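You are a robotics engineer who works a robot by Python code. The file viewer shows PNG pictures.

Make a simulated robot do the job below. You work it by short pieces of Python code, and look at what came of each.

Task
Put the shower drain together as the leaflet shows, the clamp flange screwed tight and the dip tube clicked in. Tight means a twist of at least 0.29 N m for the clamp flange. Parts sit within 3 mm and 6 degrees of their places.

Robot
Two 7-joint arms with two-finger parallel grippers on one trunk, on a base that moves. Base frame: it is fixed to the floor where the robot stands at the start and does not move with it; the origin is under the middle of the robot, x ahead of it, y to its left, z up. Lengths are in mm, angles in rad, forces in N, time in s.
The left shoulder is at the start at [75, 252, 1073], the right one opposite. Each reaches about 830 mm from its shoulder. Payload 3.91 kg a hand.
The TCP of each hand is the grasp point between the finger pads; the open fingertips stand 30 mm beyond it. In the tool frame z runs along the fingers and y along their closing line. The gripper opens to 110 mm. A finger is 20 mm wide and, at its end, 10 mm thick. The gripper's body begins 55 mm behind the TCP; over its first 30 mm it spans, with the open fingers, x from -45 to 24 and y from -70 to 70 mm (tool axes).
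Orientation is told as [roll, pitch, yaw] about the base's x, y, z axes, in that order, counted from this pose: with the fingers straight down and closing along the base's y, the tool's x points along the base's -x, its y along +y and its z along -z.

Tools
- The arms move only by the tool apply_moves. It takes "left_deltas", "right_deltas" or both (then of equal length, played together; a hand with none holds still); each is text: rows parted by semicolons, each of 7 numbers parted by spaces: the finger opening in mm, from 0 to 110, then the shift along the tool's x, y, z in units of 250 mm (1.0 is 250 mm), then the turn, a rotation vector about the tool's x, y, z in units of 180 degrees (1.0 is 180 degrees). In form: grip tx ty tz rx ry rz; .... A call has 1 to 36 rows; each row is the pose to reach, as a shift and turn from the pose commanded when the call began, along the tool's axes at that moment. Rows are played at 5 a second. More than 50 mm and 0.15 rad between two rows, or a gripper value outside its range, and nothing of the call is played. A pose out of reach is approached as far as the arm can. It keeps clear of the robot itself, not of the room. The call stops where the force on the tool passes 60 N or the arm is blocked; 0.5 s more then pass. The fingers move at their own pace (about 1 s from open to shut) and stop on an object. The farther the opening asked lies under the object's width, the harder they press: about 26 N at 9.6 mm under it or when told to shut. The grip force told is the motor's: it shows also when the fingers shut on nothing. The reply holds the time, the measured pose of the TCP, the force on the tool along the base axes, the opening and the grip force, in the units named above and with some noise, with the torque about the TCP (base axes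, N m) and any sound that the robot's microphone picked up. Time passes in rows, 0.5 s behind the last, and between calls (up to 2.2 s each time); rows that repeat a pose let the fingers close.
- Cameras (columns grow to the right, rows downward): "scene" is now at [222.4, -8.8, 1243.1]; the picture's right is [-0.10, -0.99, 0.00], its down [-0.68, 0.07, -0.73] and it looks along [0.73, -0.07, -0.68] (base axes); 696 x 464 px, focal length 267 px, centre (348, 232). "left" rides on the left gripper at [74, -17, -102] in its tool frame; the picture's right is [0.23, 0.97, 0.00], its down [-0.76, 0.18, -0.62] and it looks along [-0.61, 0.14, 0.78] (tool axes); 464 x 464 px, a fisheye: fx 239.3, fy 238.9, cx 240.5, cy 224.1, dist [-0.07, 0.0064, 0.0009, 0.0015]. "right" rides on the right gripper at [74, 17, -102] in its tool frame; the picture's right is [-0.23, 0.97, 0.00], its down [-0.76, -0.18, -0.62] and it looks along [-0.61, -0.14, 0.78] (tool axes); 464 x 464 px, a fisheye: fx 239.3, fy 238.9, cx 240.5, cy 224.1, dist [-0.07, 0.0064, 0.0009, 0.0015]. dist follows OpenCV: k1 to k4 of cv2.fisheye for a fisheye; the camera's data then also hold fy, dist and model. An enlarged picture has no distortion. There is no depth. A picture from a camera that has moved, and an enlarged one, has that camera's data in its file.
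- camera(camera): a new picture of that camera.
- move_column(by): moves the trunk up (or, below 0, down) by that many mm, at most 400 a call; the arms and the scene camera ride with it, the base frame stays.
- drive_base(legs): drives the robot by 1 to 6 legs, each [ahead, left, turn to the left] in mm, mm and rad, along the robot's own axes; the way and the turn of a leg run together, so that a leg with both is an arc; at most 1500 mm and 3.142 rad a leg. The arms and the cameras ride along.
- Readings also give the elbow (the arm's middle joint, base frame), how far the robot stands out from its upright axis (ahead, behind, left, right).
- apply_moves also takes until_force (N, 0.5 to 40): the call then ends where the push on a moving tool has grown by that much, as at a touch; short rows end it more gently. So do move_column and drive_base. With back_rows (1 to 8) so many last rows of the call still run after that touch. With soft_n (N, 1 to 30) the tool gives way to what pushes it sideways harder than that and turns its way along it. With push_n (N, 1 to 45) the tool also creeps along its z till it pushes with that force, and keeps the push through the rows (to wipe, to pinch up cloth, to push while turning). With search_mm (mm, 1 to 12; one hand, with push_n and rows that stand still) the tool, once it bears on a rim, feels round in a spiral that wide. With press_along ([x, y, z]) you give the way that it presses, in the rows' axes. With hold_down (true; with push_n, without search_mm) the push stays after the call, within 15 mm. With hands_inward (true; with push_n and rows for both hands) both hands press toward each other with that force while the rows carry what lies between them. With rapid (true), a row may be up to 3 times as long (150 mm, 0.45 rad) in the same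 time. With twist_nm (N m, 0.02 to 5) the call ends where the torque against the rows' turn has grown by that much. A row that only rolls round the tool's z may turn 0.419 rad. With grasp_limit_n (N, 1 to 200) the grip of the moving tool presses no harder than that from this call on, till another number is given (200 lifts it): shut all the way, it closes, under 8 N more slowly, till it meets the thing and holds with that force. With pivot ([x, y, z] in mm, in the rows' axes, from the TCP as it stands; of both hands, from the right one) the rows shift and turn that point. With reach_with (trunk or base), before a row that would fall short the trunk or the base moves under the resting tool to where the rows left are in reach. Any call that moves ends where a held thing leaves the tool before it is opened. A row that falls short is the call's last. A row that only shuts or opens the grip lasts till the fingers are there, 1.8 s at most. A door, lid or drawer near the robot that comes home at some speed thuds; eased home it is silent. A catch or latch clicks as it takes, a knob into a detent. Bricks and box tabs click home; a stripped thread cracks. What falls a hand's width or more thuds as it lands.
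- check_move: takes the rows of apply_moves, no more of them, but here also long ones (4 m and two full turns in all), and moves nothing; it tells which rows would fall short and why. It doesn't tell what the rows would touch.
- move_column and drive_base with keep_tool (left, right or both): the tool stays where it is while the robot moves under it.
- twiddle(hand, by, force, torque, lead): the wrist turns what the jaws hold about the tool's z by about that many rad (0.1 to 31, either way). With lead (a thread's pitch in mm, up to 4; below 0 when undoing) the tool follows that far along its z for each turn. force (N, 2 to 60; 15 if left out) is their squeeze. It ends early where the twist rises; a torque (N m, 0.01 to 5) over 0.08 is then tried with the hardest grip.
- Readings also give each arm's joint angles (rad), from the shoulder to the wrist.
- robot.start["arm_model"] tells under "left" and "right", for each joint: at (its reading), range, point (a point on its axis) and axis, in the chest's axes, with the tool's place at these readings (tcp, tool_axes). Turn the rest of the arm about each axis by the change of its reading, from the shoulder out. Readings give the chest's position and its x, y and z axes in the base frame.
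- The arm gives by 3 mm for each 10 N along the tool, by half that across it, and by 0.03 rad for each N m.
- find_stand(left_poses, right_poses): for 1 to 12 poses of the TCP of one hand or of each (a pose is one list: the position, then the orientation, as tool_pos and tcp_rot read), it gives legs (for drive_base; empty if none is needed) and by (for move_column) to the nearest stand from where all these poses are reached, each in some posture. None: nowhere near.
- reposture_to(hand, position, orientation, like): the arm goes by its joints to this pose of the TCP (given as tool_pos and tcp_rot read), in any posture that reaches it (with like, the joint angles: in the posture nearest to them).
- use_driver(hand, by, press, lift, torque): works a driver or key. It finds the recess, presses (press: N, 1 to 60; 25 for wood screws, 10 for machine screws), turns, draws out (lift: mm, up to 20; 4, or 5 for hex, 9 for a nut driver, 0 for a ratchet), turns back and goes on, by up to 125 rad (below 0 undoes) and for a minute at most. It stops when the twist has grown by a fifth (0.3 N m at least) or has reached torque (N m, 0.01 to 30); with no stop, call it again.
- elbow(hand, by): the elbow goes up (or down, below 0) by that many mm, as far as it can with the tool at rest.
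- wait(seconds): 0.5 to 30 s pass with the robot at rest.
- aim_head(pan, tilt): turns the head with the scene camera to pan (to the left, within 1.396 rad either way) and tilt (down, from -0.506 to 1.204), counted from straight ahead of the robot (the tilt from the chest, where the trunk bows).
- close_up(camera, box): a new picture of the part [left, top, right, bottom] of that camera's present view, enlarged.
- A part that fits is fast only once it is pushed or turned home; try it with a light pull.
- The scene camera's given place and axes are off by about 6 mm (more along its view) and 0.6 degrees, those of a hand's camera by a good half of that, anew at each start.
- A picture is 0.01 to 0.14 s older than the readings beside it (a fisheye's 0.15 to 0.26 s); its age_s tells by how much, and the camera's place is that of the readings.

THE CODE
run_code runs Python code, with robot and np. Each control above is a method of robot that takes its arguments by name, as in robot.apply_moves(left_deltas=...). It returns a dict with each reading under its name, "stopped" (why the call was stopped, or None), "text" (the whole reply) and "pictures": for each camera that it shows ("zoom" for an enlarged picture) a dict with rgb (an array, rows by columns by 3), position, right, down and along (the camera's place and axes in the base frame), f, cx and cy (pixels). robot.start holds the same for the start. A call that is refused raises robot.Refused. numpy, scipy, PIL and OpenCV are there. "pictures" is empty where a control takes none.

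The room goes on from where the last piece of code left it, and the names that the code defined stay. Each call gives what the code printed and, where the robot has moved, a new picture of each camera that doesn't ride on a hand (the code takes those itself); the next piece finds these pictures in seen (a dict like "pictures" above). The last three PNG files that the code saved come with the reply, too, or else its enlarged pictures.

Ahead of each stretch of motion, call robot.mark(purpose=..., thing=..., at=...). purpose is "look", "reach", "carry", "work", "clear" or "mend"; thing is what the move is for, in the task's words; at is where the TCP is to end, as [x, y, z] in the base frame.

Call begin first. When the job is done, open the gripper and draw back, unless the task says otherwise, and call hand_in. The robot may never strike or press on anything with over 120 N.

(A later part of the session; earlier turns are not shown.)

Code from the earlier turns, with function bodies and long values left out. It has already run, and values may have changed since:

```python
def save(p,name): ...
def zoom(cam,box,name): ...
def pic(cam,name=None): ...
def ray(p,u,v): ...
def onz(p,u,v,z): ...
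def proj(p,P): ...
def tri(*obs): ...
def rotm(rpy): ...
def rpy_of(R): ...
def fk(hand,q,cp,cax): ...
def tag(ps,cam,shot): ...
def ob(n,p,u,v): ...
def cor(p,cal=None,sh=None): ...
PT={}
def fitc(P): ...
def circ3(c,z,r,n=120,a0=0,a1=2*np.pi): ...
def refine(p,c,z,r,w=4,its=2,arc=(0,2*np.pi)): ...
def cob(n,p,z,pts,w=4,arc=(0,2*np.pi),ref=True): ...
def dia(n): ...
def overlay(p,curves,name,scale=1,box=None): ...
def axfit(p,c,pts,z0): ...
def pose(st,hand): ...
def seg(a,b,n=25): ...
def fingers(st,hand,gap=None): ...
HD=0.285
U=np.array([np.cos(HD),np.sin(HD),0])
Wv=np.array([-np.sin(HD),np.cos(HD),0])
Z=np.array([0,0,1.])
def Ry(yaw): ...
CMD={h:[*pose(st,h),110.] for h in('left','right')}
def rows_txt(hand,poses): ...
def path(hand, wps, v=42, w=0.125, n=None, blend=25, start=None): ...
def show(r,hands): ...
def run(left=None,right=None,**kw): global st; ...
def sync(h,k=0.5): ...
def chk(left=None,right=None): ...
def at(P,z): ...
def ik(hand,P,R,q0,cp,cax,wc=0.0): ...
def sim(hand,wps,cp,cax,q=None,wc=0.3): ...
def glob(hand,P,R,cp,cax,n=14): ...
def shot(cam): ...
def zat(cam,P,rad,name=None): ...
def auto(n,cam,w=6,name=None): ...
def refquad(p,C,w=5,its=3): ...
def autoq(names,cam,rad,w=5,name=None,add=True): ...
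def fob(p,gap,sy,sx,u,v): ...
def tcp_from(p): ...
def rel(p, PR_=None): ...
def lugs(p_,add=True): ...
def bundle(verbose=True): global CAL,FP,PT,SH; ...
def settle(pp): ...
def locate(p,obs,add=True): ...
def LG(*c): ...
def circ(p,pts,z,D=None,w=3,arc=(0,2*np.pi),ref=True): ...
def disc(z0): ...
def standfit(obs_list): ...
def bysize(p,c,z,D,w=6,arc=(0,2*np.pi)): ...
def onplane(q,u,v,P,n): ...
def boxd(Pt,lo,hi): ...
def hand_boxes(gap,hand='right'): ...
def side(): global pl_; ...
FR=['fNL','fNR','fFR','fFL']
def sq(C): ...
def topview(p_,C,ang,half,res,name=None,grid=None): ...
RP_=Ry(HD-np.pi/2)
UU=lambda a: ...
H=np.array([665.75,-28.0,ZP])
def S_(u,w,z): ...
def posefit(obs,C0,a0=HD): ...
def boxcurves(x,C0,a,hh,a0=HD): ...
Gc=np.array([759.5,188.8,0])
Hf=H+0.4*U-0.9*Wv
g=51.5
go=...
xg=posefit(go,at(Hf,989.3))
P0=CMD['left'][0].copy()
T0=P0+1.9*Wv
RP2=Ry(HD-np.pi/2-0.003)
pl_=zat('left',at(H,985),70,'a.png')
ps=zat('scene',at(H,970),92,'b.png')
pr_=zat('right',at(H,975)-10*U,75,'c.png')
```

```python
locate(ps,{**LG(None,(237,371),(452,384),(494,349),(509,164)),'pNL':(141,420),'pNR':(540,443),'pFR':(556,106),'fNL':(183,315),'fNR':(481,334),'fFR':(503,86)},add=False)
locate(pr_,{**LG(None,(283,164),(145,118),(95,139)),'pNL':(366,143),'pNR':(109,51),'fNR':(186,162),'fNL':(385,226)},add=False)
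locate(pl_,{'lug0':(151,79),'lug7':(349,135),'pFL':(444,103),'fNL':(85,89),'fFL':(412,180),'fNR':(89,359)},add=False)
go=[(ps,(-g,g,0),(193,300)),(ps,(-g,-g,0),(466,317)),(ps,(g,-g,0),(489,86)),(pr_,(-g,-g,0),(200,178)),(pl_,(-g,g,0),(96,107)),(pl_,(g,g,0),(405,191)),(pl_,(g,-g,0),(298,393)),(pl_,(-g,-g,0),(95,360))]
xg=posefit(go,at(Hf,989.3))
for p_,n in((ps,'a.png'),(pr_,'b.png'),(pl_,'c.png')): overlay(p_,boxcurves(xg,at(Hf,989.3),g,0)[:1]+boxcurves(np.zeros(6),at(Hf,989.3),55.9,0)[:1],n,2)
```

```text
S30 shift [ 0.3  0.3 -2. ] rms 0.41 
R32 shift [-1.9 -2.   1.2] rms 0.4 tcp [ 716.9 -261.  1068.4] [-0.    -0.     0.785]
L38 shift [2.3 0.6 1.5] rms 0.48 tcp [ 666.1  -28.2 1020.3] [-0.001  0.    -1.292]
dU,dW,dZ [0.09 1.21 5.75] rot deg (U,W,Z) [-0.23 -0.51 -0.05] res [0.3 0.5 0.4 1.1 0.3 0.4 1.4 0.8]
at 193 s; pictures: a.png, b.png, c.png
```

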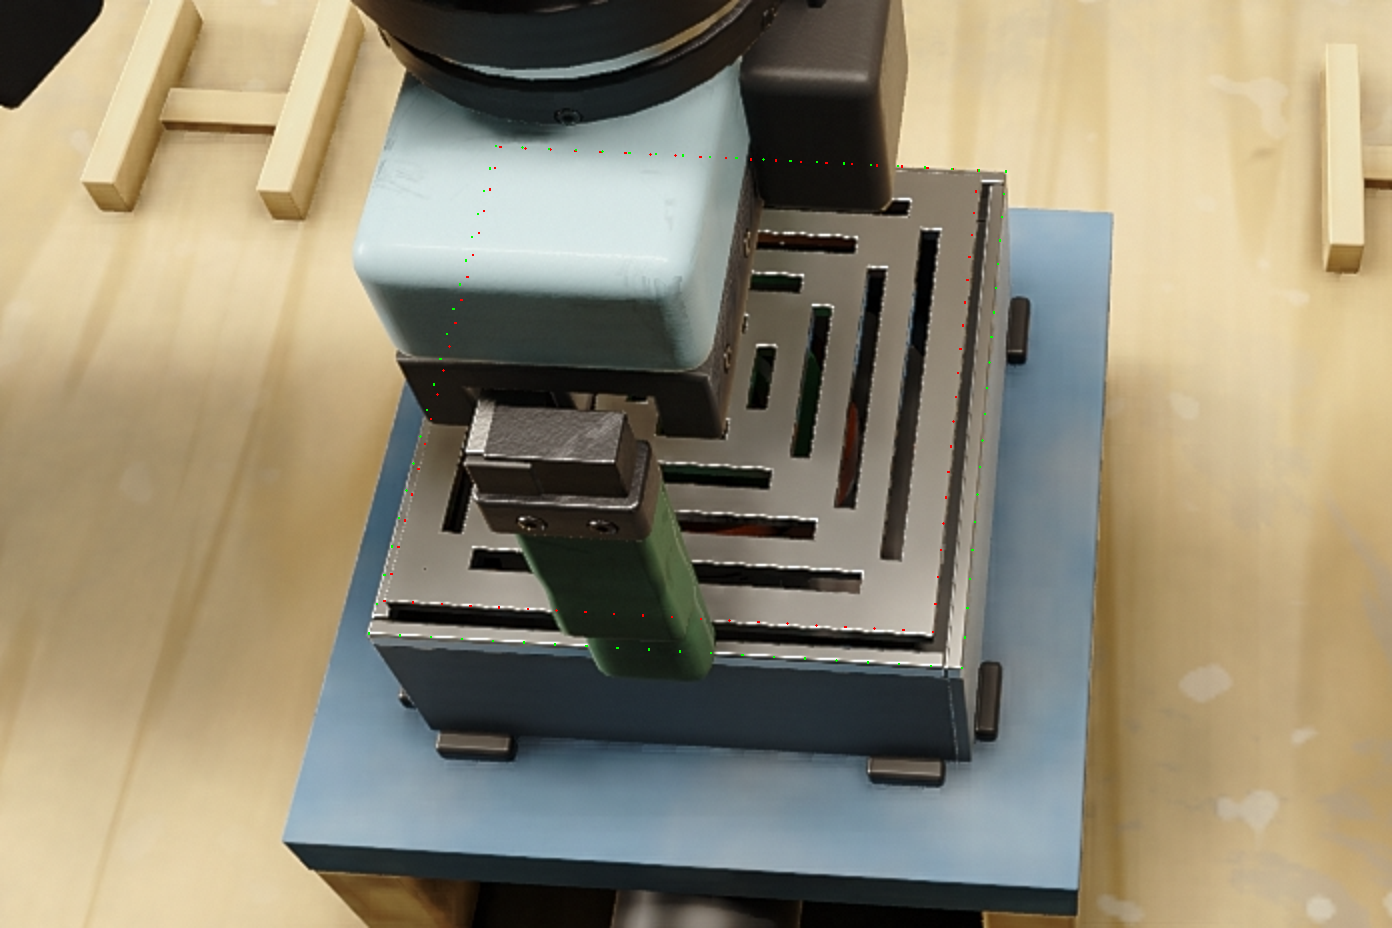

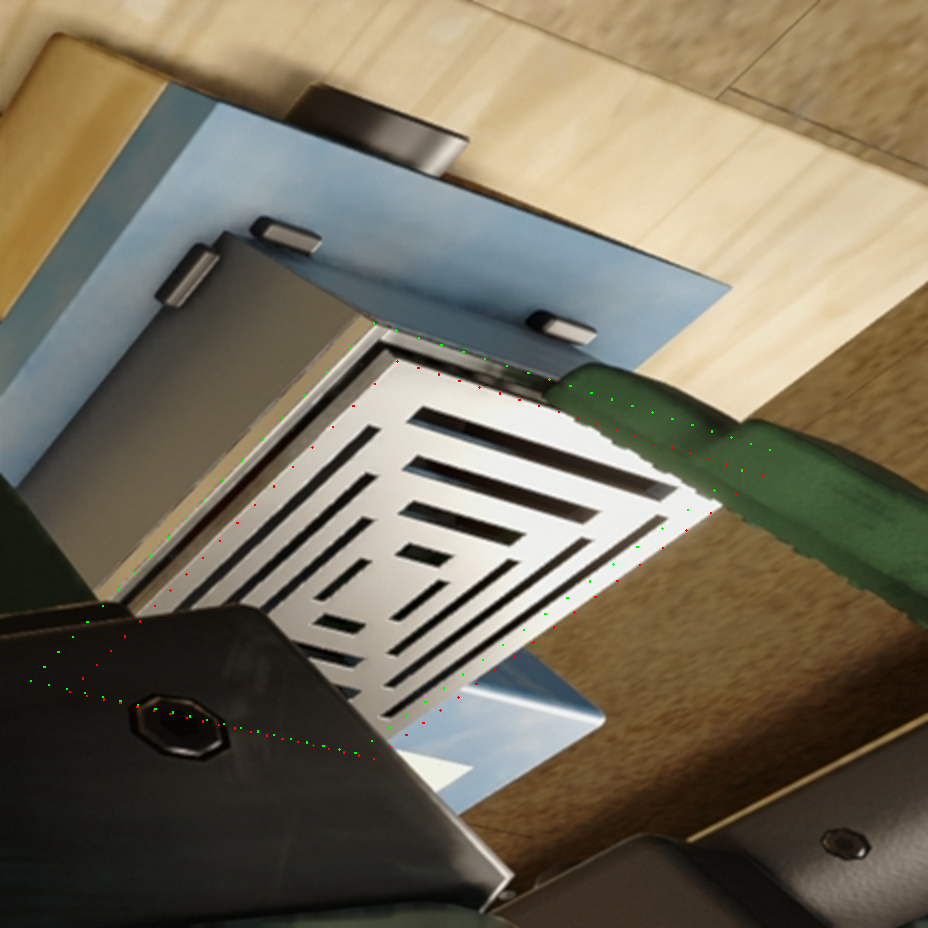

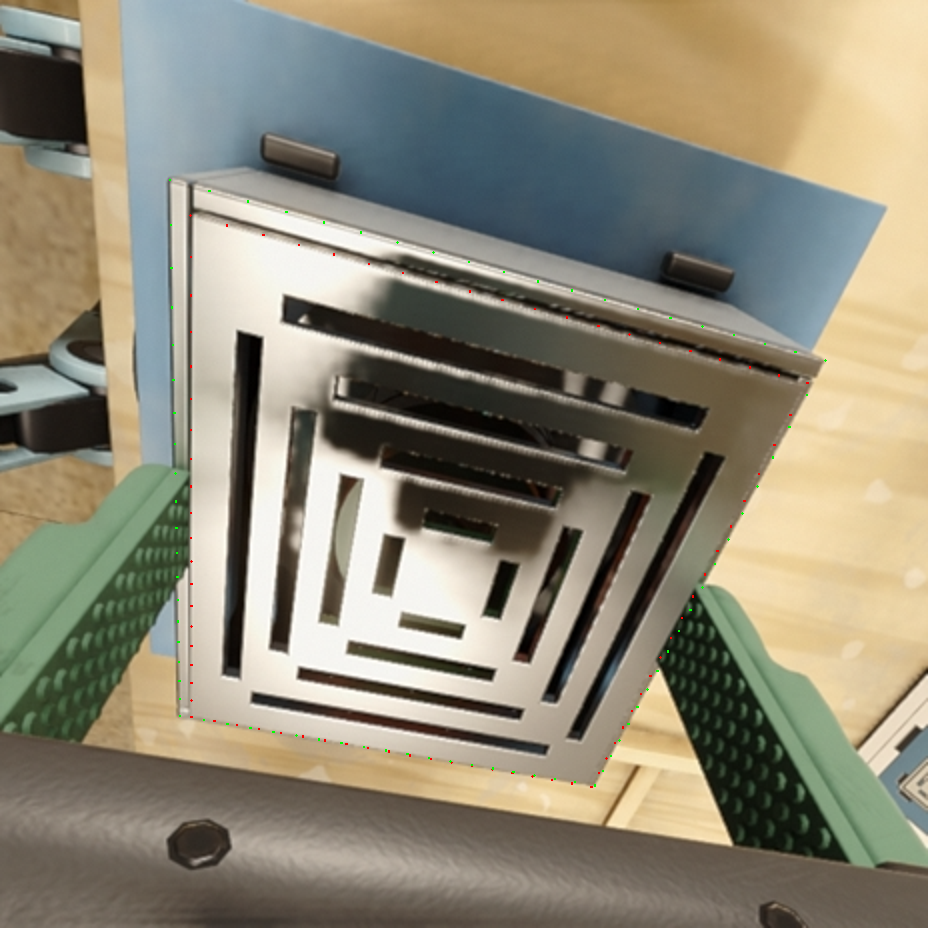

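```python
P0,R_=CMD['left'][:2]; T0=P0-1.2*Wv
run(left=[(P0+0.5*Z-0.3*Wv,R_,90),(T0+0.3*Z,R_,90),(T0,R_,90)])
shot('left'); pl_=zat('left',at(H,985),70); shot('scene'); ps=zat('scene',at(H,970),92)
overlay(ps,[],'a.png',2); overlay(pl_,[],'c.png',2)
```

```text
t 194.0 stopped: None
left pos [667.4, -27.7, 1021.9] rot [-0.003, -0.004, -1.289] F [-0.7, 0.2, -2.3] M [0.03, 0.02, 0.0] gap 102.8 gf 15.4 
   cmd [ 665.7  -28.  1021.9] [-0.003 -0.004 -1.289] q [1.988, 0.506, -1.602, 2.162, 1.63, -1.536, 0.077]
  > left joints allow a turn about the tool's z of: [2.967, -2.967]
at 194 s; pictures: scene, a.png, c.png
```

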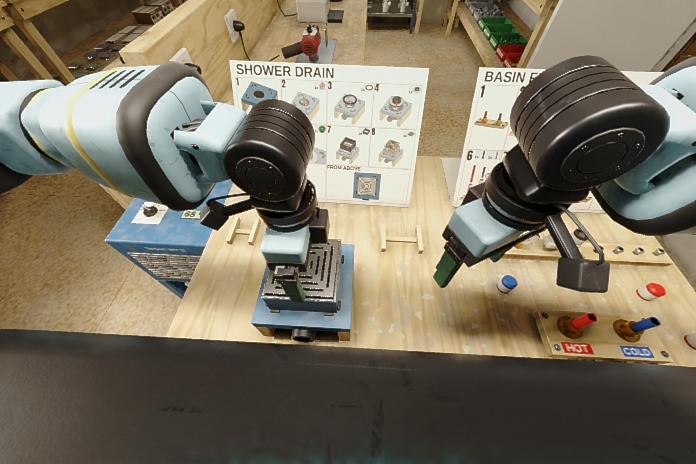

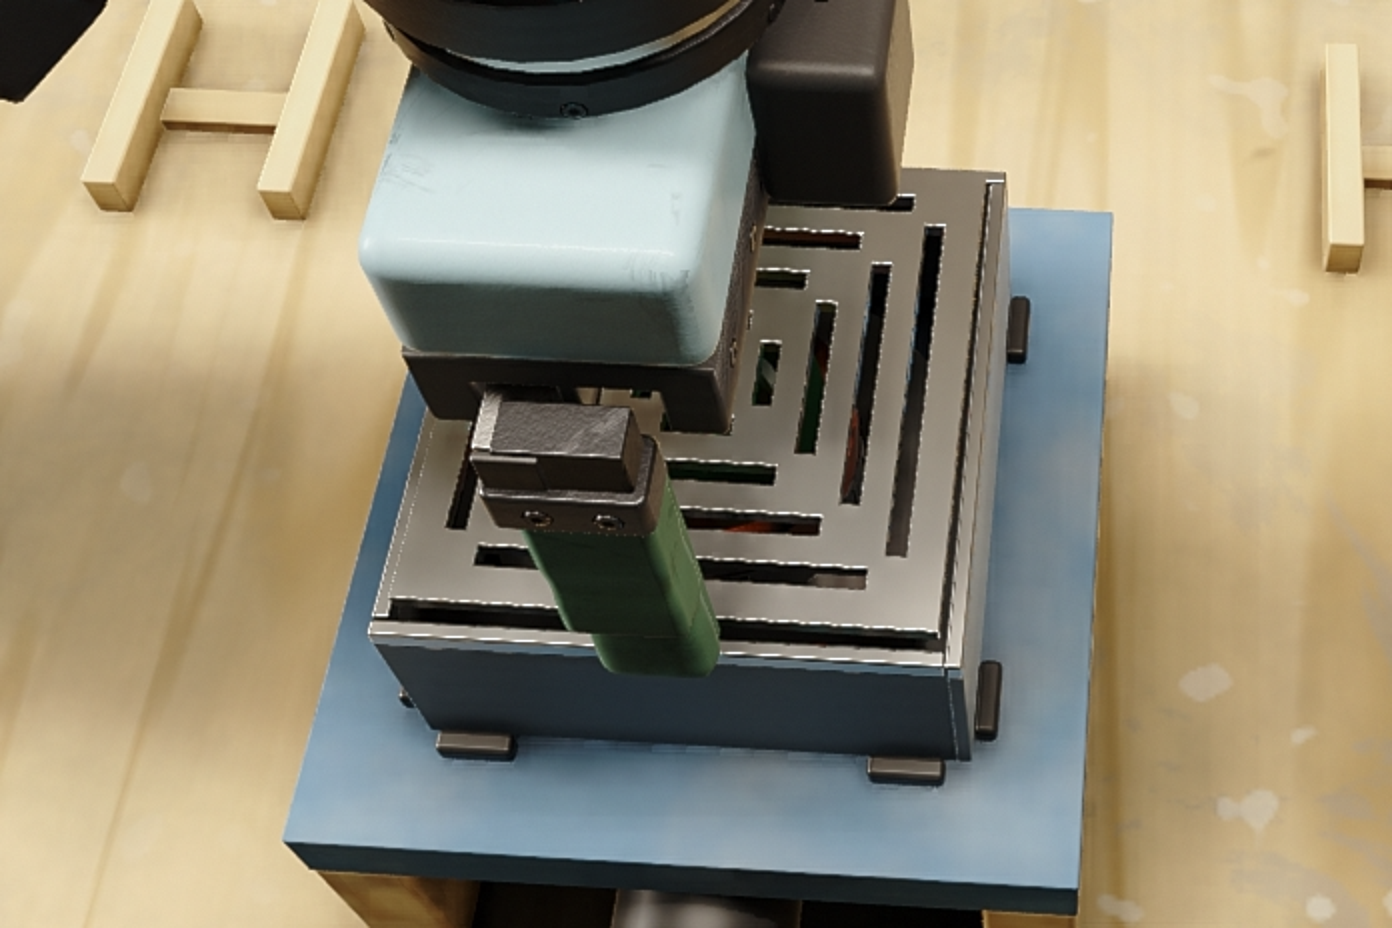

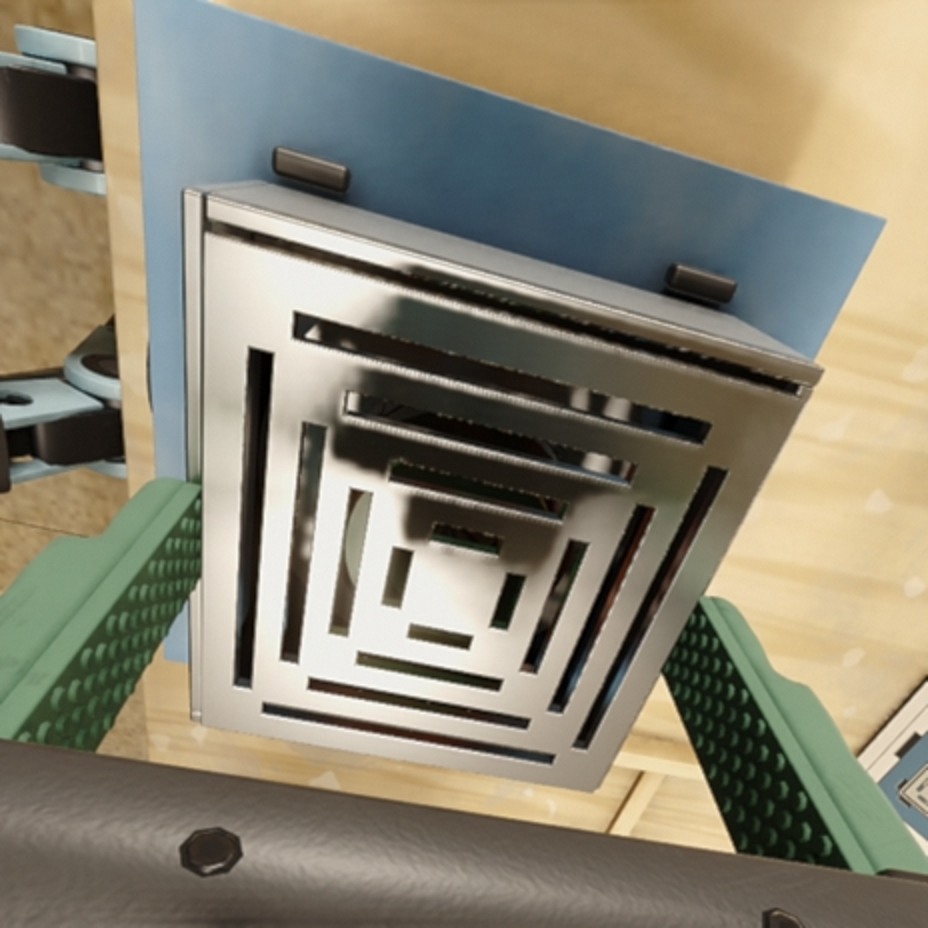

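```python
robot.mark(purpose='clear',thing='grate',at=list(T0))
run(left=[(T0,R_,110)])
shot('left'); pl_=zat('left',at(H,985),70,'a.png'); shot('scene'); ps=zat('scene',at(H,970),92,'b.png'); shot('right'); pr_=zat('right',at(H,975)-10*U,75,'c.png')
```

```text
t 194.6 stopped: None
left pos [667.5, -27.7, 1021.7] rot [-0.003, -0.004, -1.289] F [-0.6, -0.3, 0.0] M [0.01, 0.03, -0.01] gap 109.9 gf 0.0 
   cmd [ 665.7  -28.  1021.9] [-0.003 -0.004 -1.289] q [1.986, 0.506, -1.602, 2.162, 1.628, -1.534, 0.075]
  > left_mean force: [-0.06, 0.28, -1.03]
  > right_mean force: [0.31, 0.08, 0.16]
  > left joints allow a turn about the tool's z of: [2.967, -2.967]
at 195 s; pictures: scene, a.png, b.png, c.png
```

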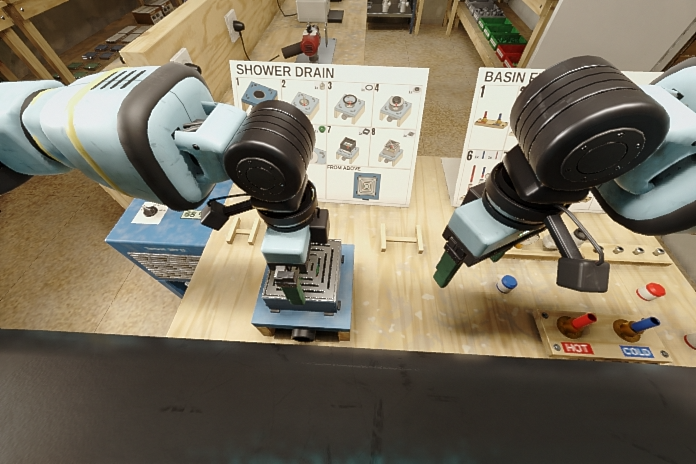

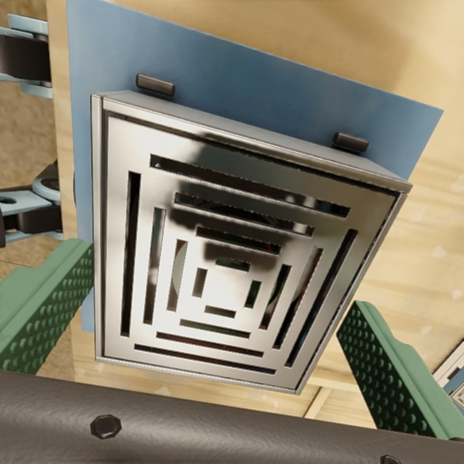

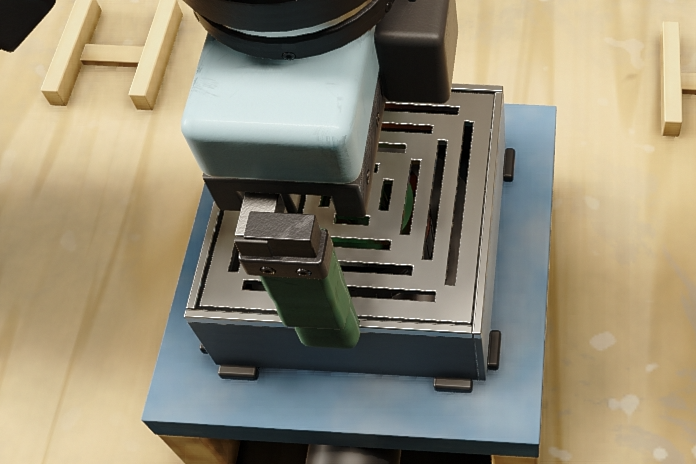

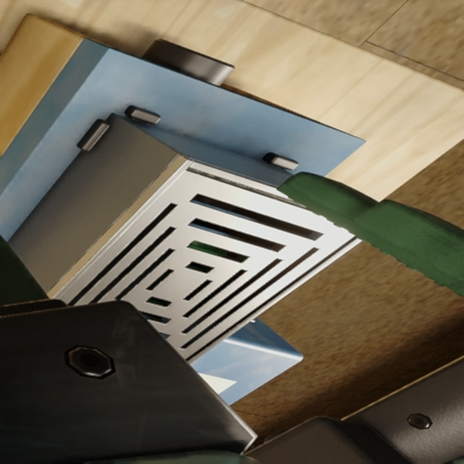

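```python
PE=at(H,1110)+190*Wv+30*U
robot.mark(purpose='clear',thing='grate',at=list(PE))
pl=path('left',[(at(T0,1075),None,110),(PE,None,110)],v=36,blend=20)
pr=path('right',[(CMD['right'][0],None,110)],n=len(pl))
run(left=pl,right=pr)
shot('scene'); ps=zat('scene',at(H,965),95,'a.png'); shot('right'); pr_=zat('right',at(H,975)-10*U,75,'b.png')
zoom('scene',[190,60,480,300],'c.png');
```

```text
t 197.6 stopped: None
left pos [640.9, 160.9, 1109.6] rot [-0.003, -0.004, -1.289] F [0.0, 0.4, 0.1] M [0.02, 0.01, 0.03] gap 109.9 gf 0.0 
   cmd [ 641.1  162.8 1110. ] [-0.003 -0.004 -1.289] q [2.11, 1.061, -1.461, 2.166, 1.815, -1.745, -0.447]
right pos [713.1, -259.5, 1070.0] rot [-0.003, -0.003, 0.783] F [0.7, -0.1, 0.0] M [-0.03, 0.0, 0.01] gap 109.2 gf 0.0 
   cmd [ 712.7 -259.1 1070. ] [0.    0.    0.785] q [1.861, 0.75, -1.283, 2.327, 1.714, -1.778, 1.091]
  > left joints allow a turn about the tool's z of: [2.443, -3.491]
  > right joints allow a turn about the tool's z of: [1.92, -4.014]
at 198 s; pictures: scene, a.png, b.png, c.png
```

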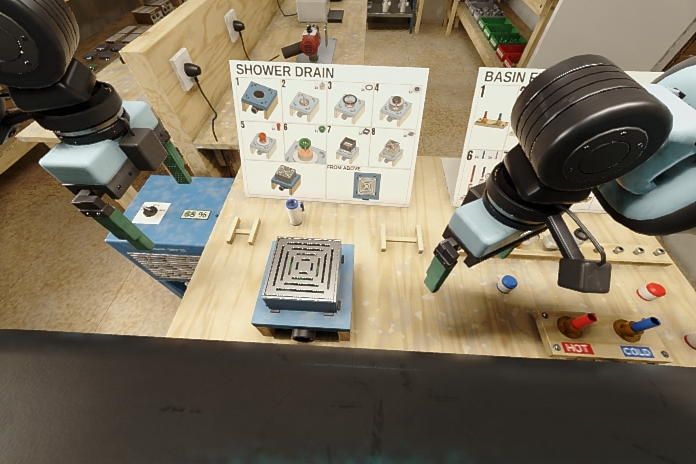

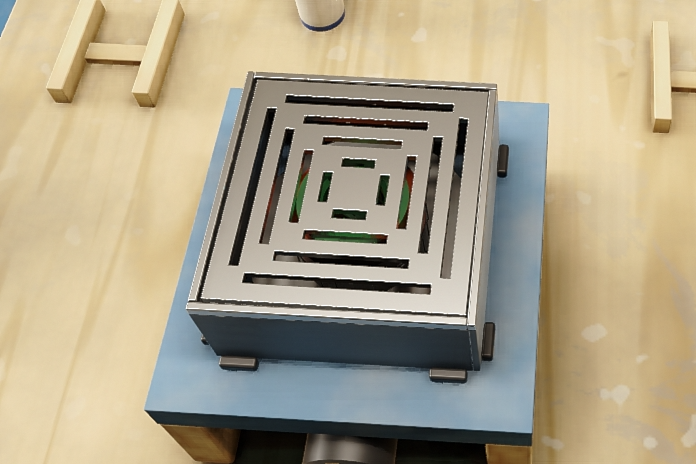

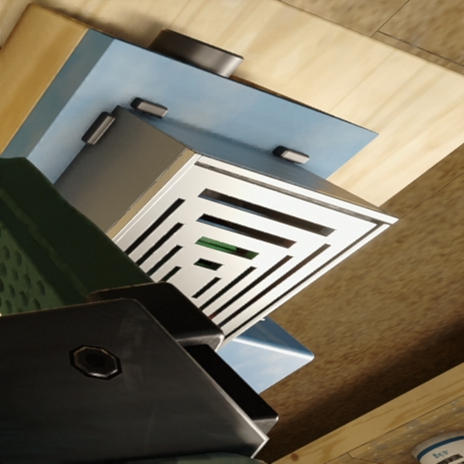

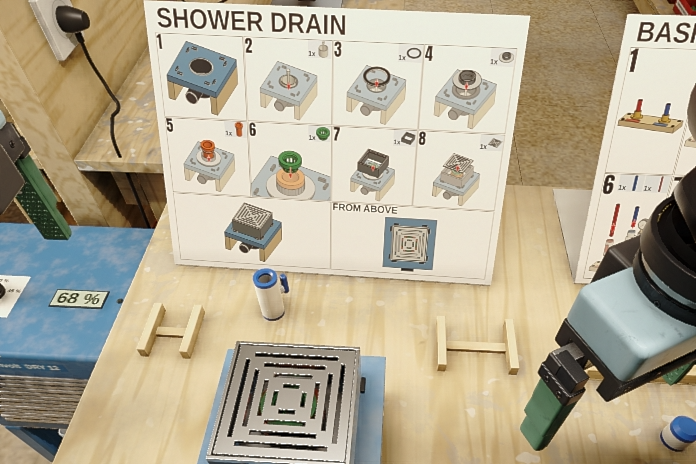

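Request:
hand_in()

```text
Handed in.
```

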